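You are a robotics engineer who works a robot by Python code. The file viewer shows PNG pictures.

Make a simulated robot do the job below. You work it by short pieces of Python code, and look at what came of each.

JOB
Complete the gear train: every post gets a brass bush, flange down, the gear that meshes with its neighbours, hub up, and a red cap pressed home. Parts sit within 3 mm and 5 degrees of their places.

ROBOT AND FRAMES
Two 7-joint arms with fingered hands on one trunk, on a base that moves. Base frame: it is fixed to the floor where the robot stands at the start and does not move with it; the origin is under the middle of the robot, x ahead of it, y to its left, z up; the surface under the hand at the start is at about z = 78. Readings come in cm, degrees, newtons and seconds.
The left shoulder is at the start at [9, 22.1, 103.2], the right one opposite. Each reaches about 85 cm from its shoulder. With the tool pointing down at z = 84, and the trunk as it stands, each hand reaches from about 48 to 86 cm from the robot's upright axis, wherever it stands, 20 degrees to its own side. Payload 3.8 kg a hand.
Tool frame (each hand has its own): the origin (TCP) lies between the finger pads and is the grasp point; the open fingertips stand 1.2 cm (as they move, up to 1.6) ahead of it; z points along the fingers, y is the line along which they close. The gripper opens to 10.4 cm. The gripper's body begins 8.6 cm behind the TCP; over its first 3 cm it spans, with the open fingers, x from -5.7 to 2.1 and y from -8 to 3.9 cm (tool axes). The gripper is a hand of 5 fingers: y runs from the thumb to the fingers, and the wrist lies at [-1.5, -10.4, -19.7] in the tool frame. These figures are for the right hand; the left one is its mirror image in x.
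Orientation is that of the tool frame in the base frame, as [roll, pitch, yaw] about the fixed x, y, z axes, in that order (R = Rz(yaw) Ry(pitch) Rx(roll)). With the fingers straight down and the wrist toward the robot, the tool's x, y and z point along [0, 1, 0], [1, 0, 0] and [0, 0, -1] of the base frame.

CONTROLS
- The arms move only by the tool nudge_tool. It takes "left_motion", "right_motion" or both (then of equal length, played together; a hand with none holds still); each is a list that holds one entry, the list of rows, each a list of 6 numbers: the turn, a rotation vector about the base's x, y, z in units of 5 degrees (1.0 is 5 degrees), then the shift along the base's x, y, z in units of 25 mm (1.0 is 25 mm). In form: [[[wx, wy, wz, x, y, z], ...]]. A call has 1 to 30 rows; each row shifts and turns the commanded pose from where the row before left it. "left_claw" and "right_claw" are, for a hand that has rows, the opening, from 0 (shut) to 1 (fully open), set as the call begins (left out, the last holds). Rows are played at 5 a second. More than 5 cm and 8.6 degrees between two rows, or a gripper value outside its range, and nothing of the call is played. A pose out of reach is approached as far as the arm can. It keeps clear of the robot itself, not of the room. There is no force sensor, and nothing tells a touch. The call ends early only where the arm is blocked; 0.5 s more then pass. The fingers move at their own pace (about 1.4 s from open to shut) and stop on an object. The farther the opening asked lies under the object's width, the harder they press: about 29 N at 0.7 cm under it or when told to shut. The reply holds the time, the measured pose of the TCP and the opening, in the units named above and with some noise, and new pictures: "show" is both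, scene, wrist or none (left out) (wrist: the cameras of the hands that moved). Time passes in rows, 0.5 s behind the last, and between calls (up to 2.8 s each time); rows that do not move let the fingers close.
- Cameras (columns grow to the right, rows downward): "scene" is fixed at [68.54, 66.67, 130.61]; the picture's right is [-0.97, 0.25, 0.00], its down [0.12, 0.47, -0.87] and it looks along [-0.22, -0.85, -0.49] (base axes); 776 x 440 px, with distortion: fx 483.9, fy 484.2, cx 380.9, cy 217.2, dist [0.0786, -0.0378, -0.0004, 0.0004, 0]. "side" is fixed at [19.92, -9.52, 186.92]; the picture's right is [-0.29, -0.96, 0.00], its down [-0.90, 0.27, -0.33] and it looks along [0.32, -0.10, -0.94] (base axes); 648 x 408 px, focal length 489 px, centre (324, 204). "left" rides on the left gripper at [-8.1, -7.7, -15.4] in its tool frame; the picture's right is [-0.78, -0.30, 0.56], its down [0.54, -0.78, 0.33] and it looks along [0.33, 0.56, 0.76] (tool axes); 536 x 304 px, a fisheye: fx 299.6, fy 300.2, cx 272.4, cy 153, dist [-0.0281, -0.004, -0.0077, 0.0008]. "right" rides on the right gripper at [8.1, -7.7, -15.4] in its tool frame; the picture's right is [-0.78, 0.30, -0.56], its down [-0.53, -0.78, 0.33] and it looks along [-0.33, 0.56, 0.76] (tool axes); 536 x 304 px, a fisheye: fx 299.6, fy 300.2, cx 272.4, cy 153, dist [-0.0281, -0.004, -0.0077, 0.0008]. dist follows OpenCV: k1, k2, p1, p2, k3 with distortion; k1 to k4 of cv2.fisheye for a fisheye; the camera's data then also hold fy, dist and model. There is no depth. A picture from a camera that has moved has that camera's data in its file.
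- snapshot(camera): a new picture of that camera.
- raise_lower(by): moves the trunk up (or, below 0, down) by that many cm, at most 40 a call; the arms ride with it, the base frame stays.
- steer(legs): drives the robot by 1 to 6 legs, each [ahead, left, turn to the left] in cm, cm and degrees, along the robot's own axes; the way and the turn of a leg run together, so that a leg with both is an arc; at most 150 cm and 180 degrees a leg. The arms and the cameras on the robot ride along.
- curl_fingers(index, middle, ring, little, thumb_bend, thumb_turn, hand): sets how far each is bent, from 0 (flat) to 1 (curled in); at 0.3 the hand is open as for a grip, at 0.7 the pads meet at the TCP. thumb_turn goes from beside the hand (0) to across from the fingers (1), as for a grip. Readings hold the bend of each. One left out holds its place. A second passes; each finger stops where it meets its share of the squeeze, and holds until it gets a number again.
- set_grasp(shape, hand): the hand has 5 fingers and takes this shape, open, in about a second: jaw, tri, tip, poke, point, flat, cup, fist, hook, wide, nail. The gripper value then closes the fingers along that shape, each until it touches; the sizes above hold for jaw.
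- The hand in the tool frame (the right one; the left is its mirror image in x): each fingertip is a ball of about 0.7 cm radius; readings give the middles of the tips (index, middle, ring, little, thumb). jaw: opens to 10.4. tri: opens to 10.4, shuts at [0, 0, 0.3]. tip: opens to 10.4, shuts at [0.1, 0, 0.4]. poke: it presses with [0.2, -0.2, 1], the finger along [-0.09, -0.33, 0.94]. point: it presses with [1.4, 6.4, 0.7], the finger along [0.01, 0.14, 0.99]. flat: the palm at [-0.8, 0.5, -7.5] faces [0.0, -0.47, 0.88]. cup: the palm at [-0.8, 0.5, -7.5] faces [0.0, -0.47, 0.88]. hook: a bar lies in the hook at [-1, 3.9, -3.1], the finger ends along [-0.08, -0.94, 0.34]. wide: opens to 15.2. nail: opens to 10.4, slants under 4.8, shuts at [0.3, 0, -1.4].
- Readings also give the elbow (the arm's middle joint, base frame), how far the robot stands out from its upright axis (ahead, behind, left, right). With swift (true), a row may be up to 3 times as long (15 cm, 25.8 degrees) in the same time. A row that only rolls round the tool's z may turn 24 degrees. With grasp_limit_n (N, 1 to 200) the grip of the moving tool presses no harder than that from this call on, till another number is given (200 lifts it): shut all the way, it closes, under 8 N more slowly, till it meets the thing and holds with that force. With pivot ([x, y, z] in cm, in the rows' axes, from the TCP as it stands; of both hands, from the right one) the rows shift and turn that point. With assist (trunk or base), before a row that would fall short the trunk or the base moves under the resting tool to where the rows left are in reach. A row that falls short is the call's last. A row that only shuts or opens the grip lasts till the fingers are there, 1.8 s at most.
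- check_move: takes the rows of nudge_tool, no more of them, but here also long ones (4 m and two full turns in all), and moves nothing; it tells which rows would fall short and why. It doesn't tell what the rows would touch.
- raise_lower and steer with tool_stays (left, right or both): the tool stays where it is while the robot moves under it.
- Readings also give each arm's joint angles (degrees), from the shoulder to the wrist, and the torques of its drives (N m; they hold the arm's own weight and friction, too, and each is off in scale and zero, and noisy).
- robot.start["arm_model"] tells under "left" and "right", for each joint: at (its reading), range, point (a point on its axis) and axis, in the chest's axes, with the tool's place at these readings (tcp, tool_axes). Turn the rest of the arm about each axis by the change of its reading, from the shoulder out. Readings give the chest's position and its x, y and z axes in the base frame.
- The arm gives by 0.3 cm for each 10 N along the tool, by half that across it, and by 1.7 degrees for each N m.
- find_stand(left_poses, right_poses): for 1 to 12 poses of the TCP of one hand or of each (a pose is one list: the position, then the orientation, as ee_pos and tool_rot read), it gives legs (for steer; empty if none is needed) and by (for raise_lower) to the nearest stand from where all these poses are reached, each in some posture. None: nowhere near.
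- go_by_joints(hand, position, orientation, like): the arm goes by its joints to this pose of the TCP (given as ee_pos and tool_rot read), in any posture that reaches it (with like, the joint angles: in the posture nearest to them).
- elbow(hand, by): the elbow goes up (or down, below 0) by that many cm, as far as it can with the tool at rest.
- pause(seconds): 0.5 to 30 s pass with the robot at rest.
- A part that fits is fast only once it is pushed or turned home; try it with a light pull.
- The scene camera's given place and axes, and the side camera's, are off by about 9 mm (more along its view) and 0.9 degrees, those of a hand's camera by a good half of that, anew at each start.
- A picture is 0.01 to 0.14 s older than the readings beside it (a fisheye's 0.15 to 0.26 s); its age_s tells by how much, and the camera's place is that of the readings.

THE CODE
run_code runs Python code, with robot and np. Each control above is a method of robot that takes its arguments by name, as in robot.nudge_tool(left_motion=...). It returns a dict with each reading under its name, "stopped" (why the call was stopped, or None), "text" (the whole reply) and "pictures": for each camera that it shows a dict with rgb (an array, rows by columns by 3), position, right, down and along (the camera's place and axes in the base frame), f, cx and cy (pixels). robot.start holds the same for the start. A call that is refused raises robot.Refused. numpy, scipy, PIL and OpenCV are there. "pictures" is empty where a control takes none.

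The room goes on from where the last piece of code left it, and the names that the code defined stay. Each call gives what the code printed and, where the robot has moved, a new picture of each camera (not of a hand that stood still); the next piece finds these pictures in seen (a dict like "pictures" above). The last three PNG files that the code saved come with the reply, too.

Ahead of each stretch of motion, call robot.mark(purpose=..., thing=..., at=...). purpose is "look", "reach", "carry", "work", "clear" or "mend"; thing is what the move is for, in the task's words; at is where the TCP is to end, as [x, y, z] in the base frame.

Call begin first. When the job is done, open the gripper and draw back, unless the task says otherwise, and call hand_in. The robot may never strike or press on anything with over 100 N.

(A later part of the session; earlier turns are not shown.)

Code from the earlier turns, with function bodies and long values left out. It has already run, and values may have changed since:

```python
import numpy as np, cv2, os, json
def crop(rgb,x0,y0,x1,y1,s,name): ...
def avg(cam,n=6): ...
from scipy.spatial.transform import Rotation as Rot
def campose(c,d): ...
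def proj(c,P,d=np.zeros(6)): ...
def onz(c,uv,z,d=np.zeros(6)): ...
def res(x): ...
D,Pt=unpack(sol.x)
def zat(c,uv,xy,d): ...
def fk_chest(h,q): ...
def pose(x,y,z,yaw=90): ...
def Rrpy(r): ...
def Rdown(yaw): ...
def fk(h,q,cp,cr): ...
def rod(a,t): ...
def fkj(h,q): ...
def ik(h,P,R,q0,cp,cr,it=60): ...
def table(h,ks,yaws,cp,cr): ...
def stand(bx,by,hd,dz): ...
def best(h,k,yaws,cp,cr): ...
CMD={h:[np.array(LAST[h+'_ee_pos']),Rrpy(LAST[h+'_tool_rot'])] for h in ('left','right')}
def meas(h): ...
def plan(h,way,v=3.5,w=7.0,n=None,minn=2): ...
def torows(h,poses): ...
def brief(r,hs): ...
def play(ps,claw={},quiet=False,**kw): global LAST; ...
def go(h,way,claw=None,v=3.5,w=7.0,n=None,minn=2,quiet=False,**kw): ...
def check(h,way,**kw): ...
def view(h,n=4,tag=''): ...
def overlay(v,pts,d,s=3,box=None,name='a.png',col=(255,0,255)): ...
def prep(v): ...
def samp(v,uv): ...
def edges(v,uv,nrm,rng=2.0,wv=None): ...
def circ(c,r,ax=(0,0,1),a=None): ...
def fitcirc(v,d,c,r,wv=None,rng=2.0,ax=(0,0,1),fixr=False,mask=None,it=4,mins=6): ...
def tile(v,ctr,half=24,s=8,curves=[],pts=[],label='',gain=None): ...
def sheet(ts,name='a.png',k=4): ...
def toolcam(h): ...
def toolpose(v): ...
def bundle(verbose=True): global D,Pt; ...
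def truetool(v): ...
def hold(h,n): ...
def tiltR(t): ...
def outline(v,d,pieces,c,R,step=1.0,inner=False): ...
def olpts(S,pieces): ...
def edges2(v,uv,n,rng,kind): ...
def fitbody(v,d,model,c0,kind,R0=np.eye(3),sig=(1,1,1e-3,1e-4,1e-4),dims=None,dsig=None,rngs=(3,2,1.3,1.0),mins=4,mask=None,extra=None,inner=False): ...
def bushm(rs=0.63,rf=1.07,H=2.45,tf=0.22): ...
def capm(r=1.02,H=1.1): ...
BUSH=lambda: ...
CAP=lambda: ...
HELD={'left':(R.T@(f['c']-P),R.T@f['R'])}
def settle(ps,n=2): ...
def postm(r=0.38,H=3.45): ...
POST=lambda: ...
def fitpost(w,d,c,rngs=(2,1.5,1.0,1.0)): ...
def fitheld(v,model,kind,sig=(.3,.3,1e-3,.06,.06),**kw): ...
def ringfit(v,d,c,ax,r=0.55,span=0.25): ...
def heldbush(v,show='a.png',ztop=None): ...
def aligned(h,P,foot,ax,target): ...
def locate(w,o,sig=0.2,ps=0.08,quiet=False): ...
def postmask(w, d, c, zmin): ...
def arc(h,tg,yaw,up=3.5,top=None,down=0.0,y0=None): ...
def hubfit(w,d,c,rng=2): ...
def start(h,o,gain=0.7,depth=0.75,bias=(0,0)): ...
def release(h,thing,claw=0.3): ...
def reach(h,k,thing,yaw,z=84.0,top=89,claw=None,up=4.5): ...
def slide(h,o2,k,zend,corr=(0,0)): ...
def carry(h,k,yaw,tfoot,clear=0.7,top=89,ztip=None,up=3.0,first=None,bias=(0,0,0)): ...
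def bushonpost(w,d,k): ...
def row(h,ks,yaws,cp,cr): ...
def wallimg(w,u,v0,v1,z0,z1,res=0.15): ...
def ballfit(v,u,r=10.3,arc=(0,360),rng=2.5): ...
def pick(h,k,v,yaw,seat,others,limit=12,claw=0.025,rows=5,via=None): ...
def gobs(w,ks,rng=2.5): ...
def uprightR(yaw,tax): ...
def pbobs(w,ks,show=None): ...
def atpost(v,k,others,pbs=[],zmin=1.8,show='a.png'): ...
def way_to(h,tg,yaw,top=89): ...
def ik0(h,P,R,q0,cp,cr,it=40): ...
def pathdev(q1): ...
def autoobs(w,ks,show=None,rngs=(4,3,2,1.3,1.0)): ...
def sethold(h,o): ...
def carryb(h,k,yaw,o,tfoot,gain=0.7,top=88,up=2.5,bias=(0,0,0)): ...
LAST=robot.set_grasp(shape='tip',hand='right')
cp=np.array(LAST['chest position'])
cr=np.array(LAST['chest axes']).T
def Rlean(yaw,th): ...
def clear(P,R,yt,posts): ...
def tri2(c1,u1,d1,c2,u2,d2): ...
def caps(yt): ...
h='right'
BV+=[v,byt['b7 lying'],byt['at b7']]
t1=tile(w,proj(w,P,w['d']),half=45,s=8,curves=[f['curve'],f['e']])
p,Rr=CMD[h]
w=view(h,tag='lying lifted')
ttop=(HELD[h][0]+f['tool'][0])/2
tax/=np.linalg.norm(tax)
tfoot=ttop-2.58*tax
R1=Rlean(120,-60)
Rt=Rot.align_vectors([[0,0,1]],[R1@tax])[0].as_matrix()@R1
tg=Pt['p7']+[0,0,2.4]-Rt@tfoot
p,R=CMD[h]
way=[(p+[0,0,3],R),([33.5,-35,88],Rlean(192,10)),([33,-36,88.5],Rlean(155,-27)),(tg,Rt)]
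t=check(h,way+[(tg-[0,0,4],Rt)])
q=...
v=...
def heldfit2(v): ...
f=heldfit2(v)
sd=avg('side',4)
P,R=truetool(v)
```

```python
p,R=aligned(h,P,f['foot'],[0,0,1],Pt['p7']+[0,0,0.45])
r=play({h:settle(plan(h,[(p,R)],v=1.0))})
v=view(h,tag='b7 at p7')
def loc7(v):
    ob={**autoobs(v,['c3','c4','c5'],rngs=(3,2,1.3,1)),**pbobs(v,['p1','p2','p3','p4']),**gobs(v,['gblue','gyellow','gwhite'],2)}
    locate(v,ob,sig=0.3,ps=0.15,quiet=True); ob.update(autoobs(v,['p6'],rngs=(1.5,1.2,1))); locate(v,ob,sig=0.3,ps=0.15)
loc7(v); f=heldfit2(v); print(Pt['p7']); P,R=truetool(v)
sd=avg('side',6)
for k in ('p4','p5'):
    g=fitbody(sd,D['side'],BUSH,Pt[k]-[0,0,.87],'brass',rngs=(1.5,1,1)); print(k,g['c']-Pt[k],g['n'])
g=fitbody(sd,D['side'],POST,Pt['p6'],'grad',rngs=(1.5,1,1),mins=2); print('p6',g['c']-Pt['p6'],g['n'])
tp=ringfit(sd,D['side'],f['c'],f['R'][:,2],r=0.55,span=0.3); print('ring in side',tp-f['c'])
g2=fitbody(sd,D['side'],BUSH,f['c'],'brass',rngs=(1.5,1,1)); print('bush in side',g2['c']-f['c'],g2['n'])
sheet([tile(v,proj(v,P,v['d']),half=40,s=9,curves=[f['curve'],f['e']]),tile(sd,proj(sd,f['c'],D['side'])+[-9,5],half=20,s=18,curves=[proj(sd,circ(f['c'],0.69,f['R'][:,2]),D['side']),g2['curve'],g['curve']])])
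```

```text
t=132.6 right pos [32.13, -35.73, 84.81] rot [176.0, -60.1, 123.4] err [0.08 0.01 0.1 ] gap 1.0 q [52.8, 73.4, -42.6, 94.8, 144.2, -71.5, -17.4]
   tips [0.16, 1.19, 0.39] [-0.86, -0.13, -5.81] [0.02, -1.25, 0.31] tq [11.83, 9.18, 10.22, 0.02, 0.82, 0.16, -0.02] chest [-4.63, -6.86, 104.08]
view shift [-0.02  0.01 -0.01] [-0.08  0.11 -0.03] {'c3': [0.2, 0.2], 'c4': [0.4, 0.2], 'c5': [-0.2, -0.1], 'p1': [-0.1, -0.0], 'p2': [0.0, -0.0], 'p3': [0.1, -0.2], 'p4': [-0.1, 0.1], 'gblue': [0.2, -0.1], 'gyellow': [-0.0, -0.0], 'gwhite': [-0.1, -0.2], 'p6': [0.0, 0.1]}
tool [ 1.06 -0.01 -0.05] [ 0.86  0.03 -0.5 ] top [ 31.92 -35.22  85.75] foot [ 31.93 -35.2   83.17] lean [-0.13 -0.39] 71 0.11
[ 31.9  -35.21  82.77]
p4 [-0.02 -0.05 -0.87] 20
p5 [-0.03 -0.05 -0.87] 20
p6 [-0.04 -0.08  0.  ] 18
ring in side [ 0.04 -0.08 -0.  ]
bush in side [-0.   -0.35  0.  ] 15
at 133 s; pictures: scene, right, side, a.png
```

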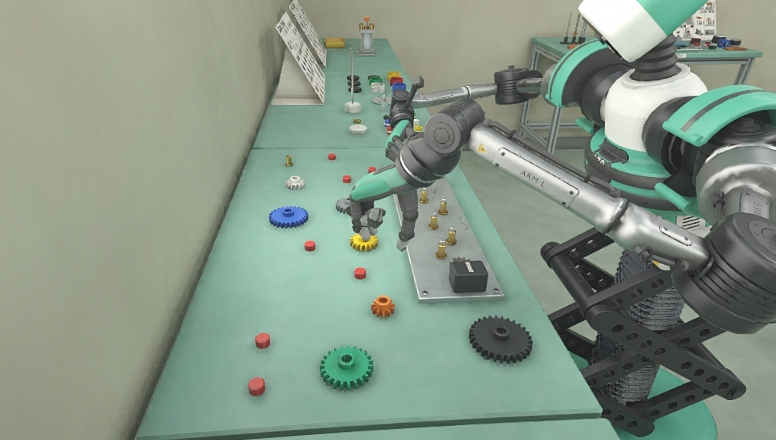

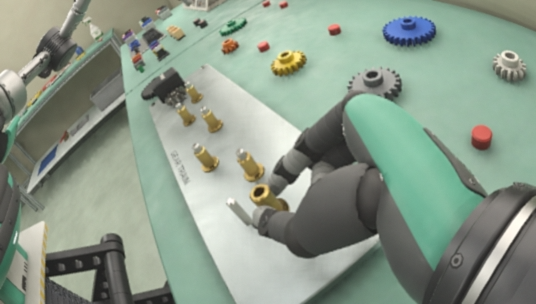

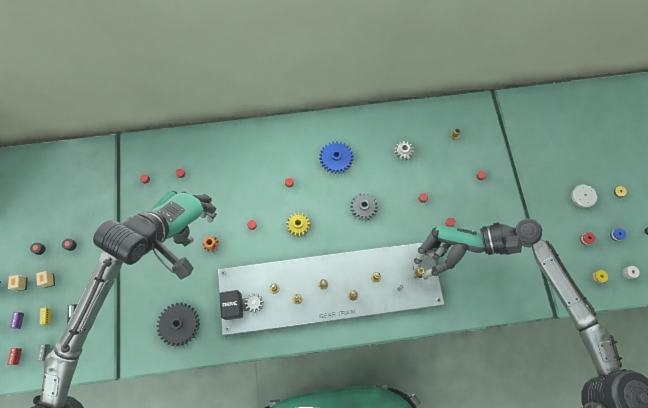

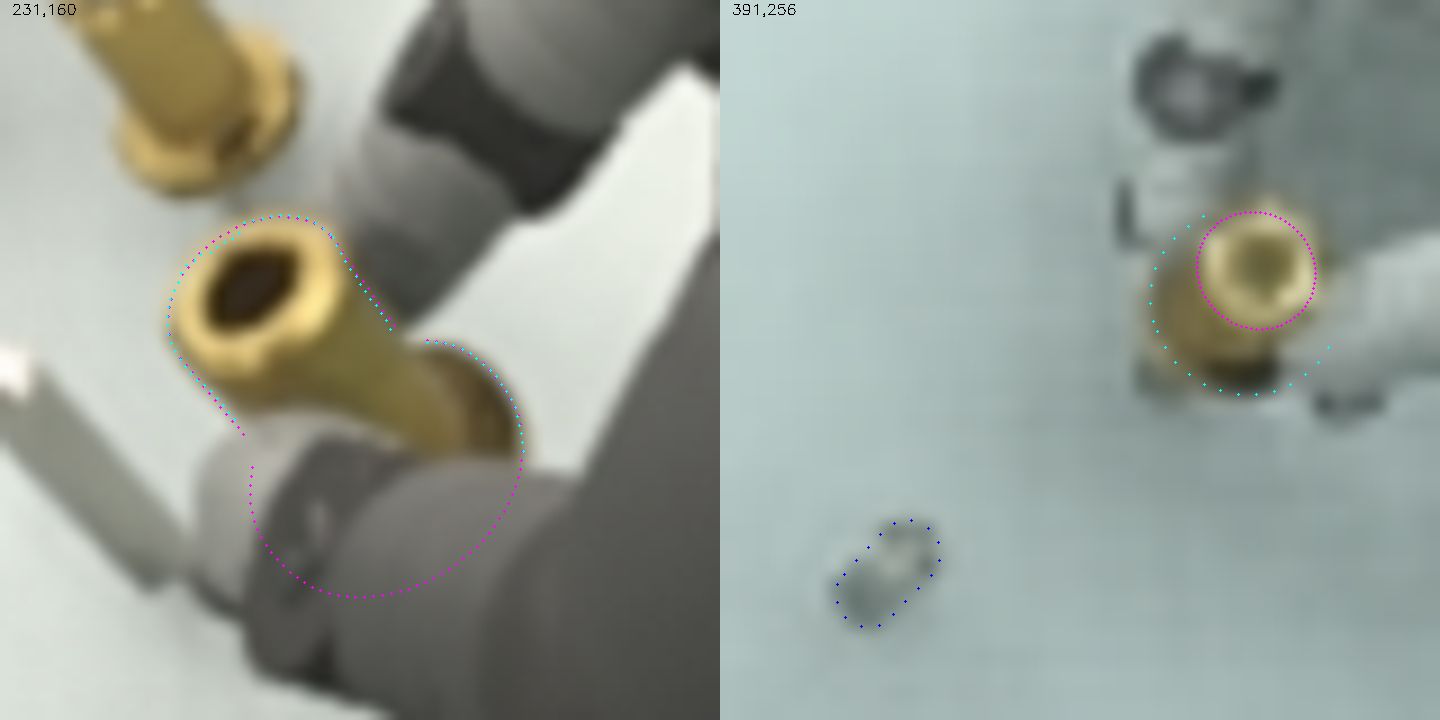

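```python
p=CMD[h][0]+[-0.06,0.0,0]; R=CMD[h][1]
r=play({h:settle([(p-[0,0,z],R) for z in (0.1,0.28,0.46,0.64,0.85,1.1)],2)})
v=view(h,tag='b7 entering p7'); loc7(v); f=heldfit2(v); P,R=truetool(v)
sheet([tile(v,proj(v,P,v['d']),half=40,s=9,curves=[f['curve'],f['e']])])
```

```text
t=134.3 right pos [32.15, -35.82, 83.66] rot [176.0, -60.1, 123.4] err [ 0.16 -0.08  0.05] gap 0.99 q [51.6, 73.1, -42.8, 94.3, 144.1, -71.1, -18.9]
   tips [0.16, 1.19, 0.39] [-0.86, -0.13, -5.81] [0.02, -1.25, 0.31] tq [11.04, 10.21, 9.55, 0.17, 0.58, -0.18, -0.1] chest [-4.62, -6.84, 104.08]
view shift [0.06 0.07 0.04] [-0.06  0.11 -0.04] {'c3': [0.0, 0.2], 'c4': [0.3, 0.3], 'c5': [-0.2, -0.1], 'p1': [-0.0, -0.0], 'p2': [-0.1, -0.1], 'p3': [0.1, -0.1], 'p4': [-0.0, 0.2], 'gblue': [0.3, -0.1], 'gyellow': [-0.1, -0.0], 'gwhite': [0.0, -0.2], 'p6': [0.0, 0.0]}
tool [ 1.06 -0.   -0.05] [ 0.86  0.01 -0.52] top [ 31.84 -35.24  84.61] foot [ 31.87 -35.16  82.04] lean [-0.74 -1.68] 71 0.2
at 134 s; pictures: scene, right, side, a.png
```

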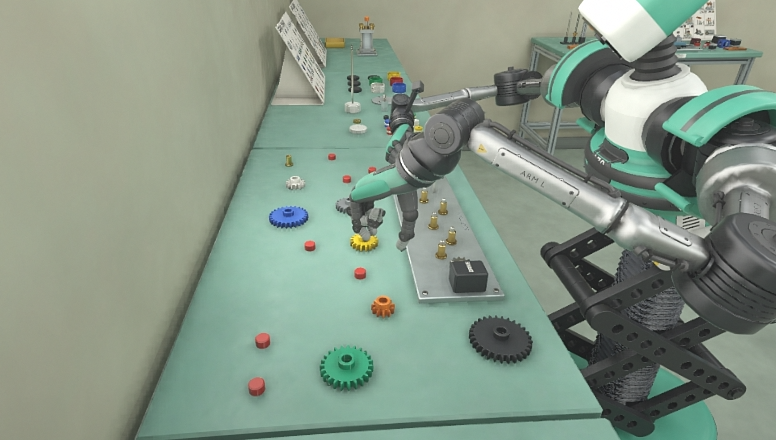

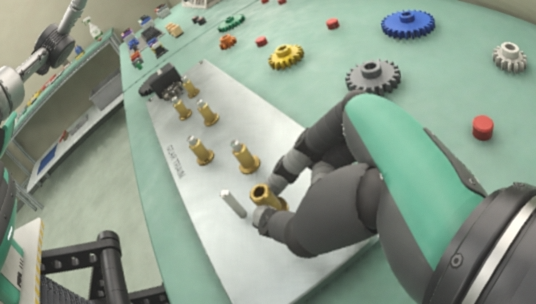

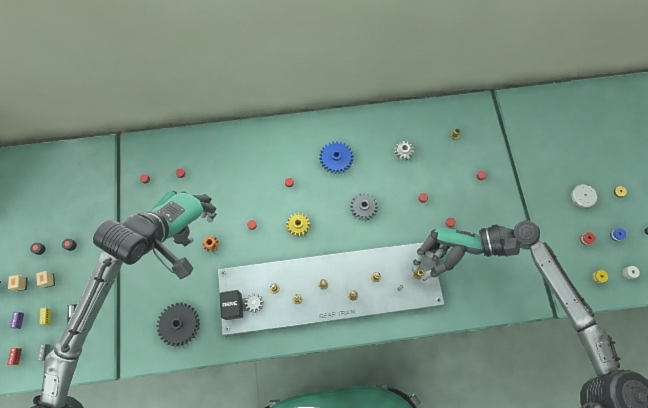

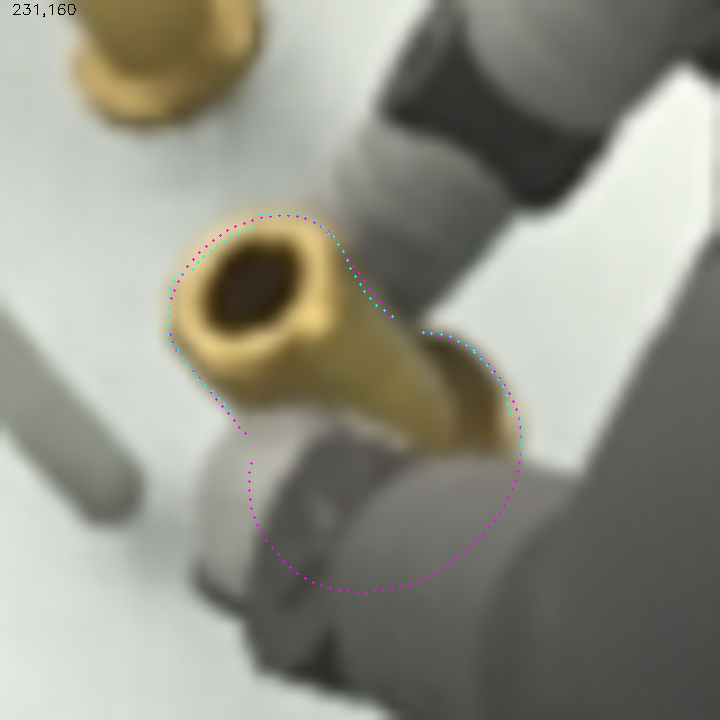

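```python
p=CMD[h][0]+[0.0,0.04,0]; R=CMD[h][1]
r=play({h:[(p-[0,0,z],R) for z in (0.25,0.55,0.8,0.85)]})
robot.mark(purpose='clear',thing='brass bush',at=(CMD[h][0]+[0,0,5]).round(1).tolist())
r=play({h:hold(h,2)},{h:0.27},quiet=True)
w=view(h,2,'b7 let go'); crop(w['rgb'],200,150,340,270,6,'b.png')
sd=avg('side',2); crop(sd['rgb'],380,240,460,300,10,'a.png')
p,R=CMD[h]
way=[(p+[0.3,-0.5,3.5],R),([44,-44,89],Rlean(102,-35)),([*(Pt['b6'][:2]-[3,-2]),87],Rlean(75,-5)),([*Pt['b6'][:2],84],Rdown(68))]
print(check(h,way+[([*Pt['b6'][:2],80.2],68)]))
```

```text
t=135.2 right pos [31.96, -35.7, 82.81] rot [176.0, -60.1, 123.4] err [-0.03  0.    0.05] gap 0.98 q [51.0, 72.6, -43.0, 93.8, 143.9, -70.9, -19.8]
   tips [0.06, 1.15, 0.36] [-0.86, -0.13, -5.81] [0.02, -1.25, 0.31] tq [10.68, 9.57, 9.22, -0.2, 0.55, -0.33, -0.13] chest [-4.61, -6.83, 104.08]
every row is in reach
right fingertips at the last pose, as now bent (base frame): [[64.1, -57.7, 79.8], [61.3, -57.6, 85.0], [60.4, -59.0, 85.8], [59.9, -60.0, 86.4], [60.0, -56.1, 79.9]]
at 137 s; pictures: scene, right, side, b.png, a.png
```

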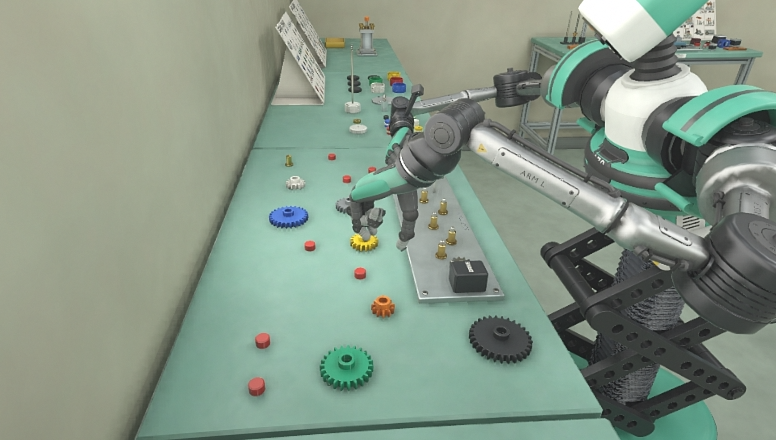

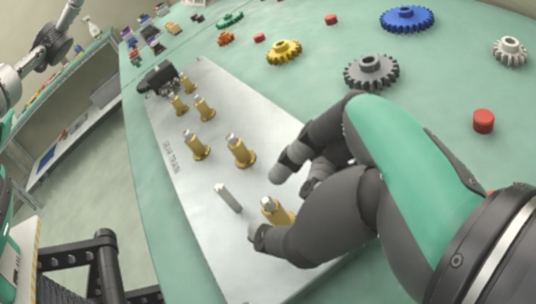

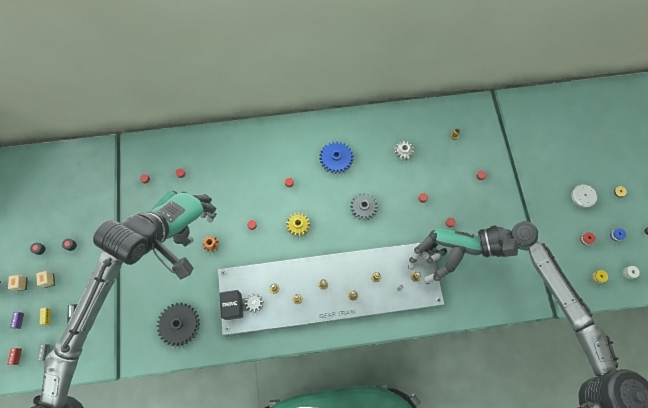

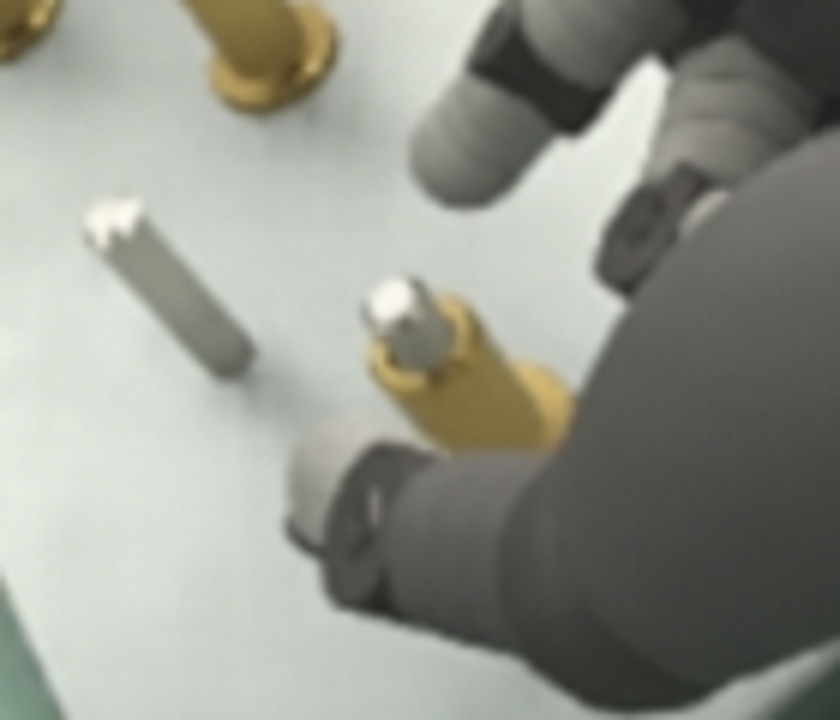

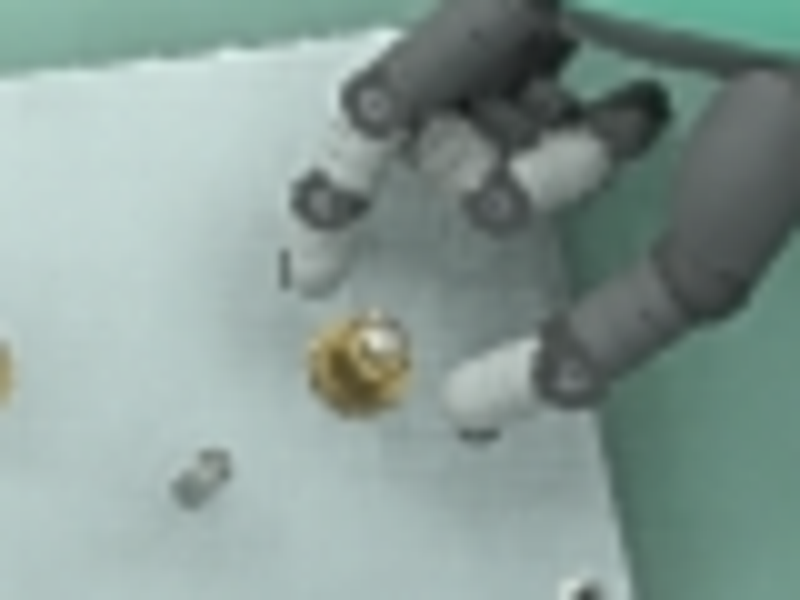

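```python
robot.mark(purpose='reach',thing='brass bush',at=[*Pt['b6'][:2].round(1),80.4])
r=play({h:settle(plan(h,way))}); print(LAST['right_elbow'])
v=view(h,tag='over b6'); v['obs']=autoobs(v,['b6','c7'],show='b.png'); overlay(v,Pt,D[h])
```

```text
t=141.0 right pos [62.05, -56.9, 83.83] rot [-179.9, 0.0, 68.0] err [ 0.05  0.02 -0.17] gap 2.72 q [100.6, 28.2, -63.8, 27.6, 59.9, -59.5, 11.2]
   tips [0.04, 2.22, 0.38] [-0.92, -0.39, -4.62] [0.0, -2.24, 0.22] tq [21.98, 1.6, 4.61, 1.45, -0.1, 0.8, 0.05] chest [-4.72, -6.77, 103.97]
[20.39, -44.62, 101.58]
b6 [249.76 209.7 ] 95 0.1
c7 [265.08 356.03] 0 9
at 141 s; pictures: scene, right, side, b.png, a.png
```

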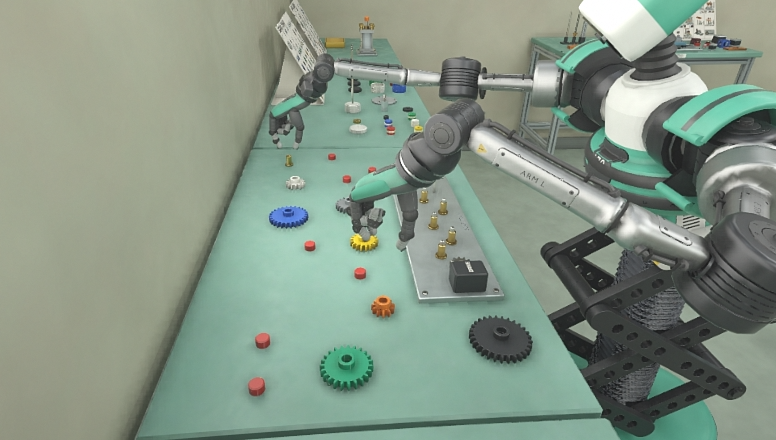

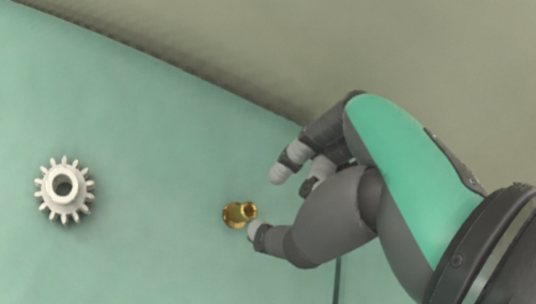

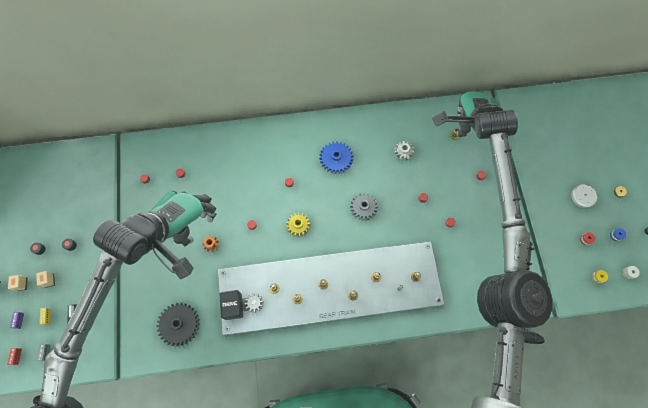

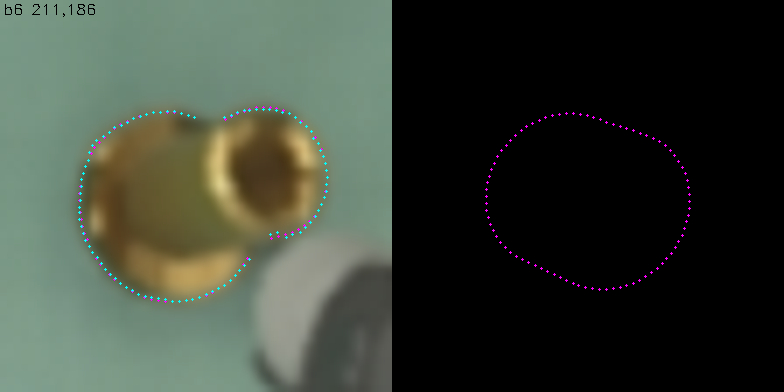

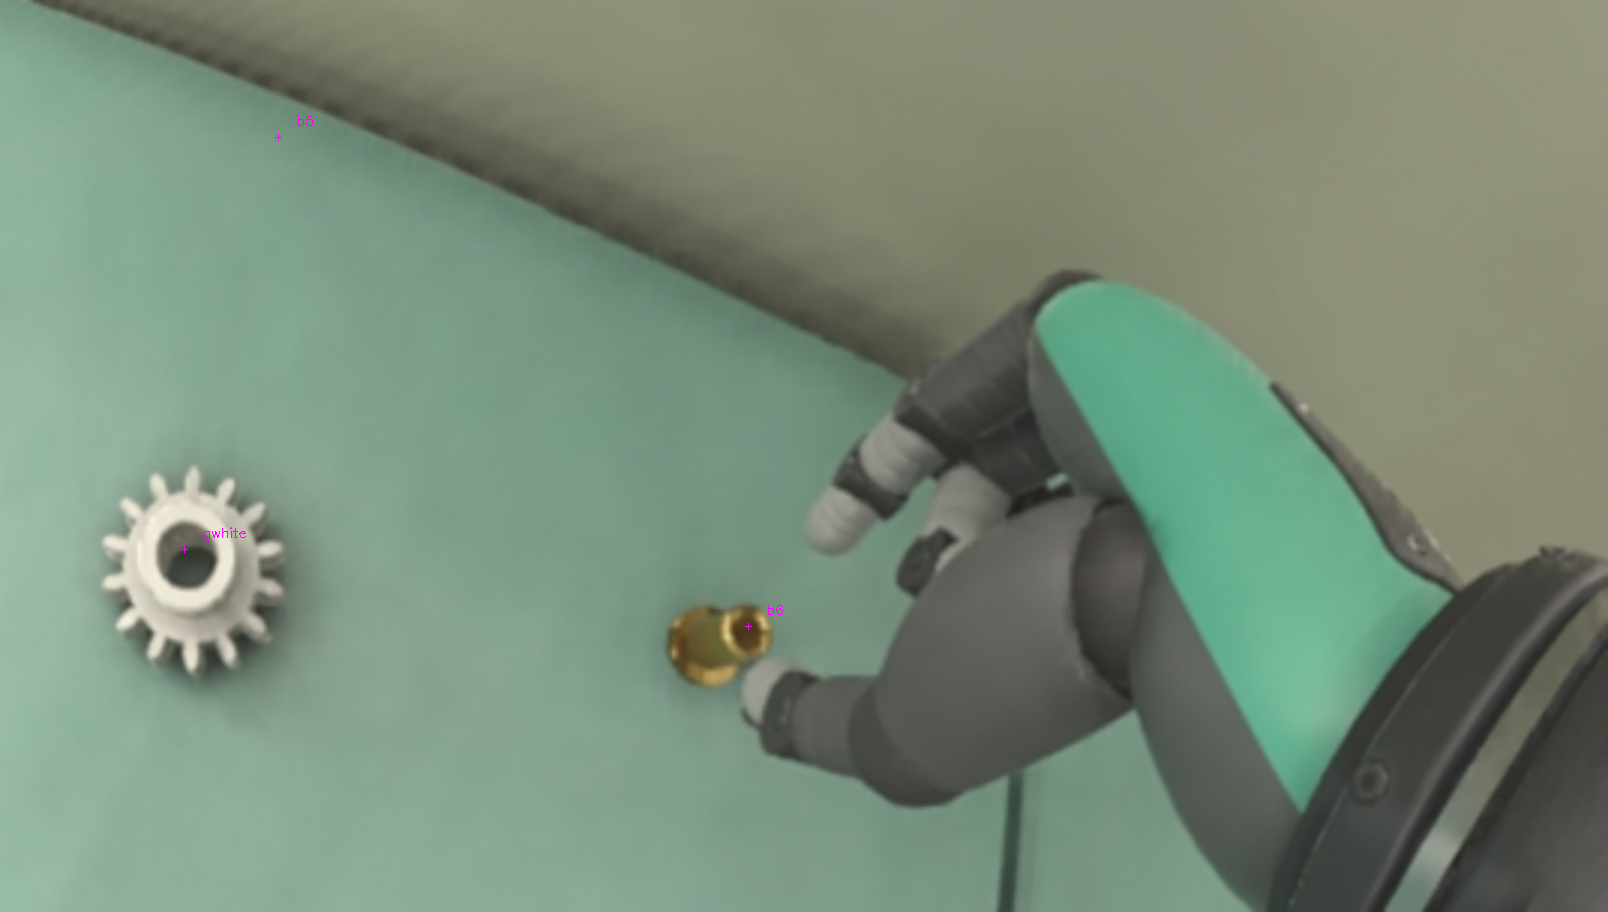

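```python
v['obs'].update(gobs(v,['gwhite'])); v['sig']=0.2; BV.append(v); bundle(False)
v=pick('right','b6',v,68,np.array([0.08,-0.02,-0.6]),['gwhite'],limit=10,claw=0.0,rows=6); o=heldbush(v,'a.png')
```

```text
view shift [0.08 0.11 0.13] [ 0.01 -0.02  0.07] {'b6': [0.0, 0.0], 'gwhite': [-0.0, -0.0]}
seat error [-0.03  0.01  0.25]
t=143.9 right pos [62.01, -57.12, 80.03] rot [-179.9, 0.0, 68.0] err [ 0.11  0.05 -0.05] gap 0.95 q [97.0, 28.0, -63.0, 26.7, 59.6, -55.8, 10.9]
   tips [0.11, 0.93, 0.44] [-0.86, -0.34, -5.29] [0.05, -1.4, 0.27] tq [22.23, 1.61, 4.46, 1.03, -0.09, 0.83, 0.0] chest [-4.73, -6.79, 103.97]
held [ 0.12 -0.04 -0.71]
top [ 62.   -56.59  80.76] foot [ 61.73 -56.72  78.2 ] lean deg [6.03 2.92] in tool [ 0.45 -0.16 -0.7 ] [ 0.22 -0.36  1.86] 51 0.1
at 144 s; pictures: scene, right, side, a.png
```

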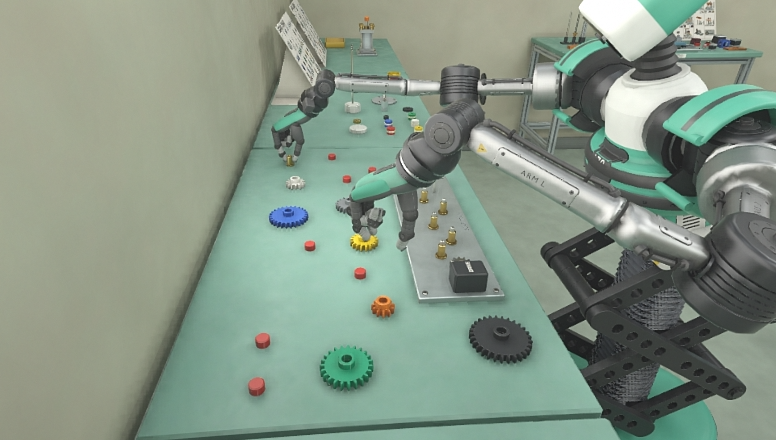

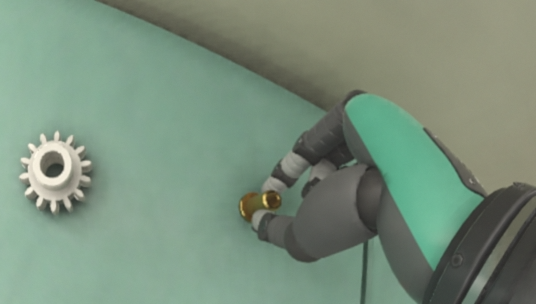

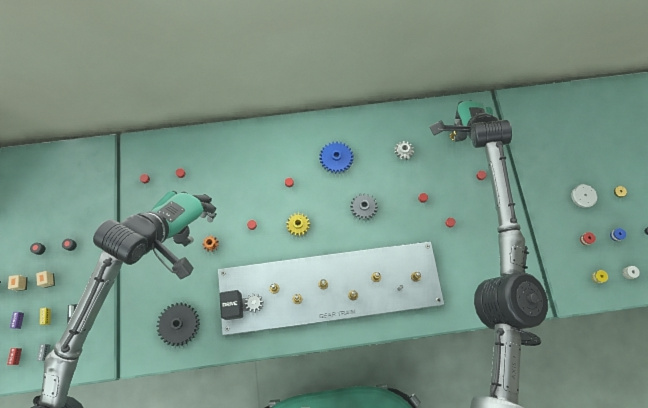

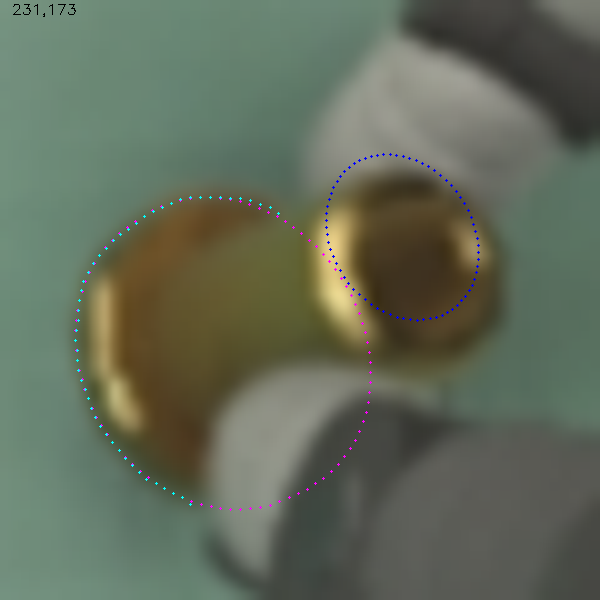

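```python
HELD[h]=(np.array([0.2,-0.35,HELD[h][0][2]]),HELD[h][1])
f=fitheld(v,BUSH,'brass',sig=(.3,.3,1e-3,.08,.08)); print(f['tool'][0],f['tool'][1][:,2],np.degrees(f['R'][:2,2]),f['n'],f['rms']); t1=tile(v,f['curve'].mean(0),half=30,s=10,curves=[f['curve'],f['e']])
HELD[h]=f['tool']
robot.mark(purpose='carry',thing='brass bush',at=[*Pt['p6'][:2].round(1),81.3])
p,Rr=CMD[h]; r=play({h:[(p+[-0.1*z,0,z],Rr) for z in (0.3,0.9,1.5,1.8,1.8)]})
w=view(h,tag='b6 lifted'); locate(w,gobs(w,['gwhite']))
f=fitheld(w,BUSH,'brass',sig=(.3,.3,1e-3,.08,.08)); print(f['tool'][0],f['tool'][1][:,2],np.degrees(f['R'][:2,2]),f['n'],f['rms'])
sheet([t1,tile(w,f['curve'].mean(0),half=30,s=10,curves=[f['curve'],f['e']])])
```

```text
[ 0.26 -0.3  -0.71] [ 0.02  0.02 -1.  ] [1.36 0.46] 94 0.12305036147017996
t=145.0 right pos [61.78, -57.19, 81.83] rot [-179.9, 0.0, 68.1] err [ 0.06 -0.02 -0.05] gap 0.93 q [97.9, 29.6, -62.8, 29.9, 59.0, -58.2, 12.1]
   tips [0.11, 0.93, 0.44] [-0.81, -0.18, -5.75] [0.05, -1.4, 0.27] tq [21.92, 1.82, 5.11, 1.44, -0.12, 0.74, 0.02] chest [-4.73, -6.78, 103.97]
view shift [-0.02 -0.03 -0.01] [-0.01  0.01 -0.01] {'gwhite': [0.0, 0.0]}
[ 0.28 -0.3  -0.7 ] [ 0.02  0.01 -1.  ] [1.34 0.91] 93 0.12784624739336797
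at 145 s; pictures: scene, right, side, a.png
```

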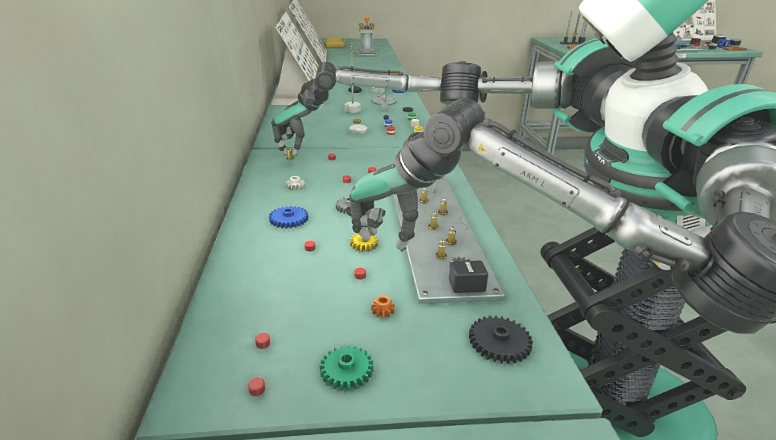

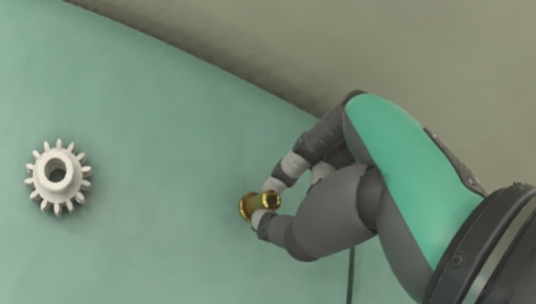

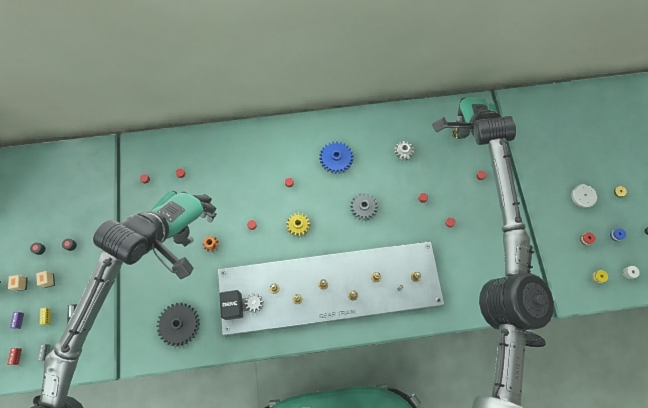

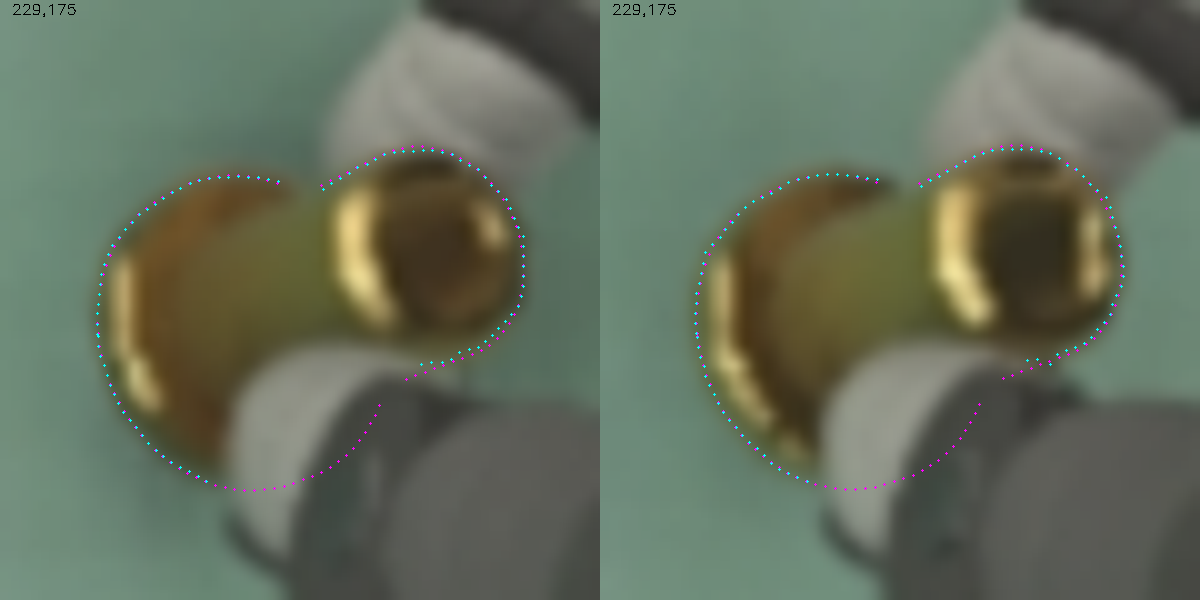

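```python
cam=campose(toolcam(h),D[h])[0]
def alongray(pt,z): return cam+(pt-cam)*(z-cam[2])/(pt[2]-cam[2])
HELD[h]=(alongray(f['tool'][0],-0.62),f['tool'][1]); tax=HELD[h][1][:,2]; tfoot=HELD[h][0]-2.58*tax; print(HELD[h][0],tfoot)
Rt=uprightR(160,tax); tg=Pt['p6']+[0,0,0.6]-Rt@tfoot
way=[(CMD[h][0]+[-2,1,2],Rdown(72)),([44,-42,86.5],Rdown(118)),(tg+[1.5,-0.6,1.3],uprightR(155,tax)),(tg,Rt)]
r=play({h:settle(plan(h,way))})
def atpost2(v,k,others,pbs,zmin=1.8):
    h=v['hand']; ob={**autoobs(v,others,rngs=(3,2,1.5,1.0)),**pbobs(v,pbs)}
    locate(v,ob,quiet=True,sig=0.3,ps=0.12)
    g=fitbody(v,v['d'],POST,Pt[k],'grad',rngs=(2,1.5,1,1),mask=postmask(v,v['d'],Pt[k],zmin)); ob[k]=g['uv']; locate(v,ob,sig=0.3,ps=0.12)
    f=fitheld(v,BUSH,'brass',sig=(.2,.2,1e-3,.05,.05),rngs=(2,1.3,1)); P,R=truetool(v)
    o=dict(P=P,R=R,top=f['c'],ax=f['R'][:,2],foot=f['c']-2.58*f['R'][:,2],post=onz(v,ob[k],Pt[k][2],v['d']))
    print('tool',f['tool'][0],f['tool'][1][:,2],'lean',np.degrees(o['ax'][:2]),f['n'],'foot',o['foot'],'post',o['post'],Pt[k],'offset',o['post']-o['foot'])
    sheet([tile(v,f['curve'].mean(0),half=40,s=9,curves=[f['curve'],f['e'],g['curve']])]); return o
v=view(h,tag='b6 over p6'); o=atpost2(v,'p6',[],['p2','p3','p4','p7'])
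```

```text
[ 0.24 -0.26 -0.62] [ 0.18 -0.29  1.96]
t=149.1 right pos [30.88, -30.67, 85.3] rot [179.3, -1.2, 160.1] err [ 0.19 -0.09 -0.03] gap 0.02 q [78.9, 74.4, -56.1, 121.7, 110.2, -69.1, -36.2]
   tips [0.25, 0.19, 0.33] [-0.8, -0.31, -5.38] [-0.45, -0.68, 0.33] tq [10.84, 4.28, 9.33, -1.29, 0.34, 0.63, -0.01] chest [-4.7, -6.77, 104.07]
view shift [-0.    0.05 -0.02] [ 0.01 -0.01 -0.01] {'p2': [-0.1, 0.0], 'p3': [0.2, 0.1], 'p4': [-0.2, -0.2], 'p7': [-0.0, -0.1], 'p6': [0.1, 0.1]}
tool [ 0.24 -0.26 -0.62] [ 0.02  0.01 -1.  ] lean [-0.03 -0.08] 0 foot [ 30.49 -30.72  83.4 ] post [ 30.38 -30.75  82.77] [ 30.39 -30.76  82.77] offset [-0.11 -0.03 -0.63]
at 149 s; pictures: scene, right, side, a.png
```

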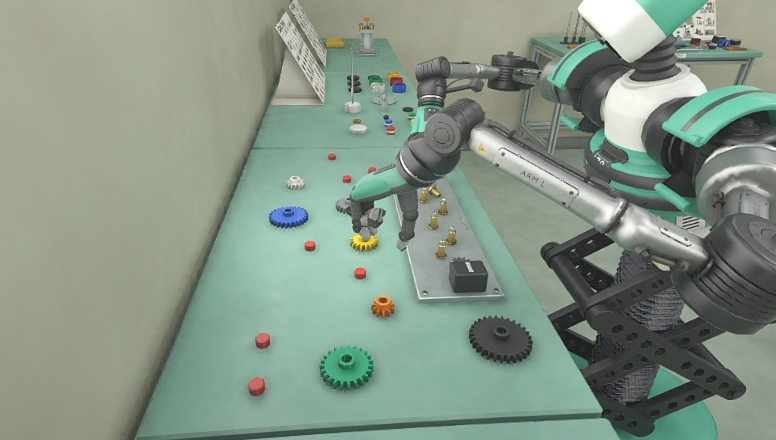

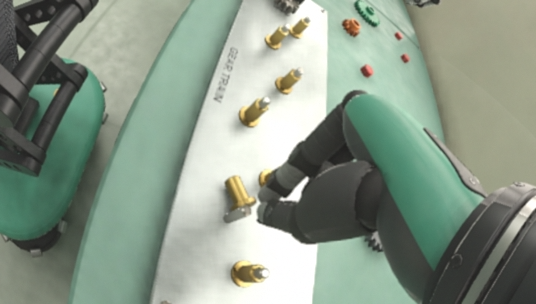

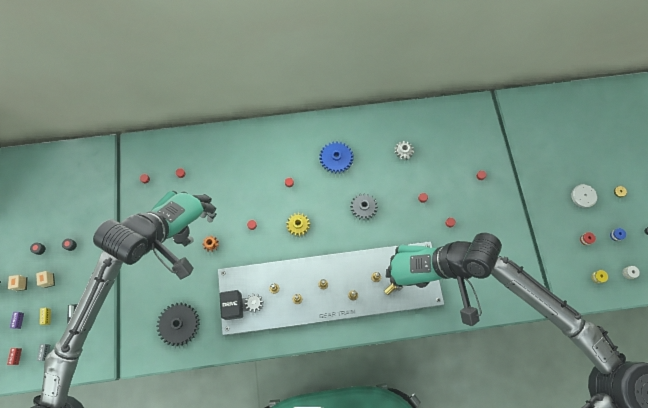

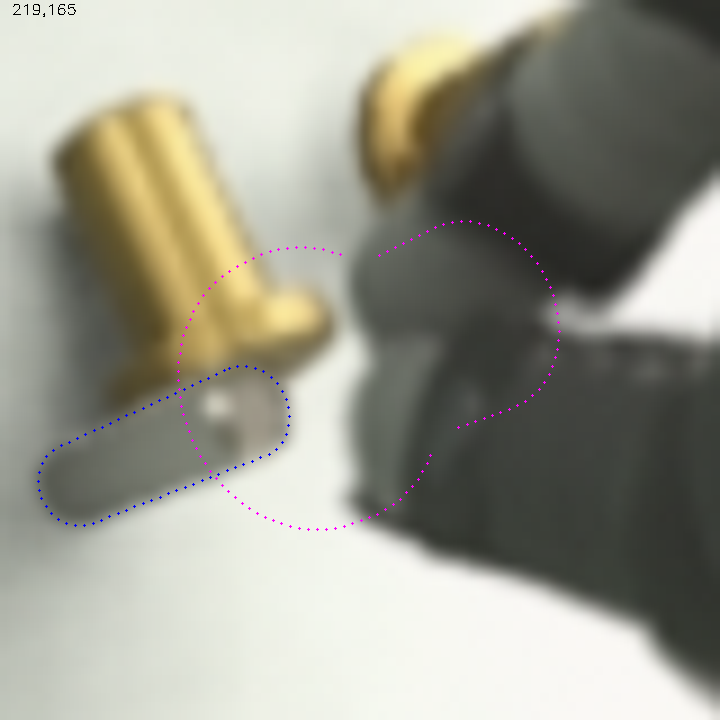

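```python
v=view(h,tag='b6 lying'); locate(v,{**autoobs(v,['p6'],rngs=(2,1.3,1)),**pbobs(v,['p2','p3','p4','p7'])},sig=0.3)
ZPL=Pt['p6'][2]-3.45
a_=onz(v,(219+115/9-.5,165+125/9-.5),ZPL+0.68,v['d']); b_=onz(v,(219+225/9-.5,165+365/9-.5),ZPL+1.09,v['d']); print(a_,b_,np.linalg.norm(a_-b_))
ax=(a_-b_); ax[2]=0; ax=ax/np.linalg.norm(ax)*0.989; ax[2]=-0.15; e1=np.cross([0,0,1],ax); e1/=np.linalg.norm(e1); R0=np.c_[e1,np.cross(ax,e1),ax]
LY=fitbody(v,v['d'],BUSH,a_,'brass',R0=R0,sig=(.5,.01,.5,.01,.2)); a=LY['R'][:,2]; print(LY['c'],a,LY['c']-2.58*a,LY['n'],LY['rms'],{k:Pt[k] for k in ('p4','p5','p6','p7')})
sd=avg('side',3); S_=outline(sd,D['side'],BUSH(),LY['c'],LY['R'])
sheet([tile(v,LY['curve'].mean(0),half=40,s=9,curves=[LY['curve'],LY['e']]),tile(sd,proj(sd,LY['c'],D['side']),half=30,s=12,curves=[S_[:,6:8]])])
```

```text
view shift [-0.01  0.05 -0.02] [ 0.01 -0.01  0.  ] {'p6': [0.0, 0.1], 'p2': [-0.1, 0.0], 'p3': [0.2, 0.1], 'p4': [-0.1, -0.2], 'p7': [0.0, -0.1]}
[ 30.31 -27.51  80.  ] [ 31.3  -29.73  80.41] 2.4666855044677862
[ 30.34 -27.5   80.  ] [-0.39  0.91 -0.15] [ 31.34 -29.84  80.4 ] 87 0.12112541139324424 {'p4': array([ 32.02, -20.64,  82.77]), 'p5': array([ 34.31, -26.76,  82.77]), 'p6': array([ 30.39, -30.76,  82.77]), 'p7': array([ 31.88, -35.21,  82.77])}
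at 149 s; pictures: a.png
```

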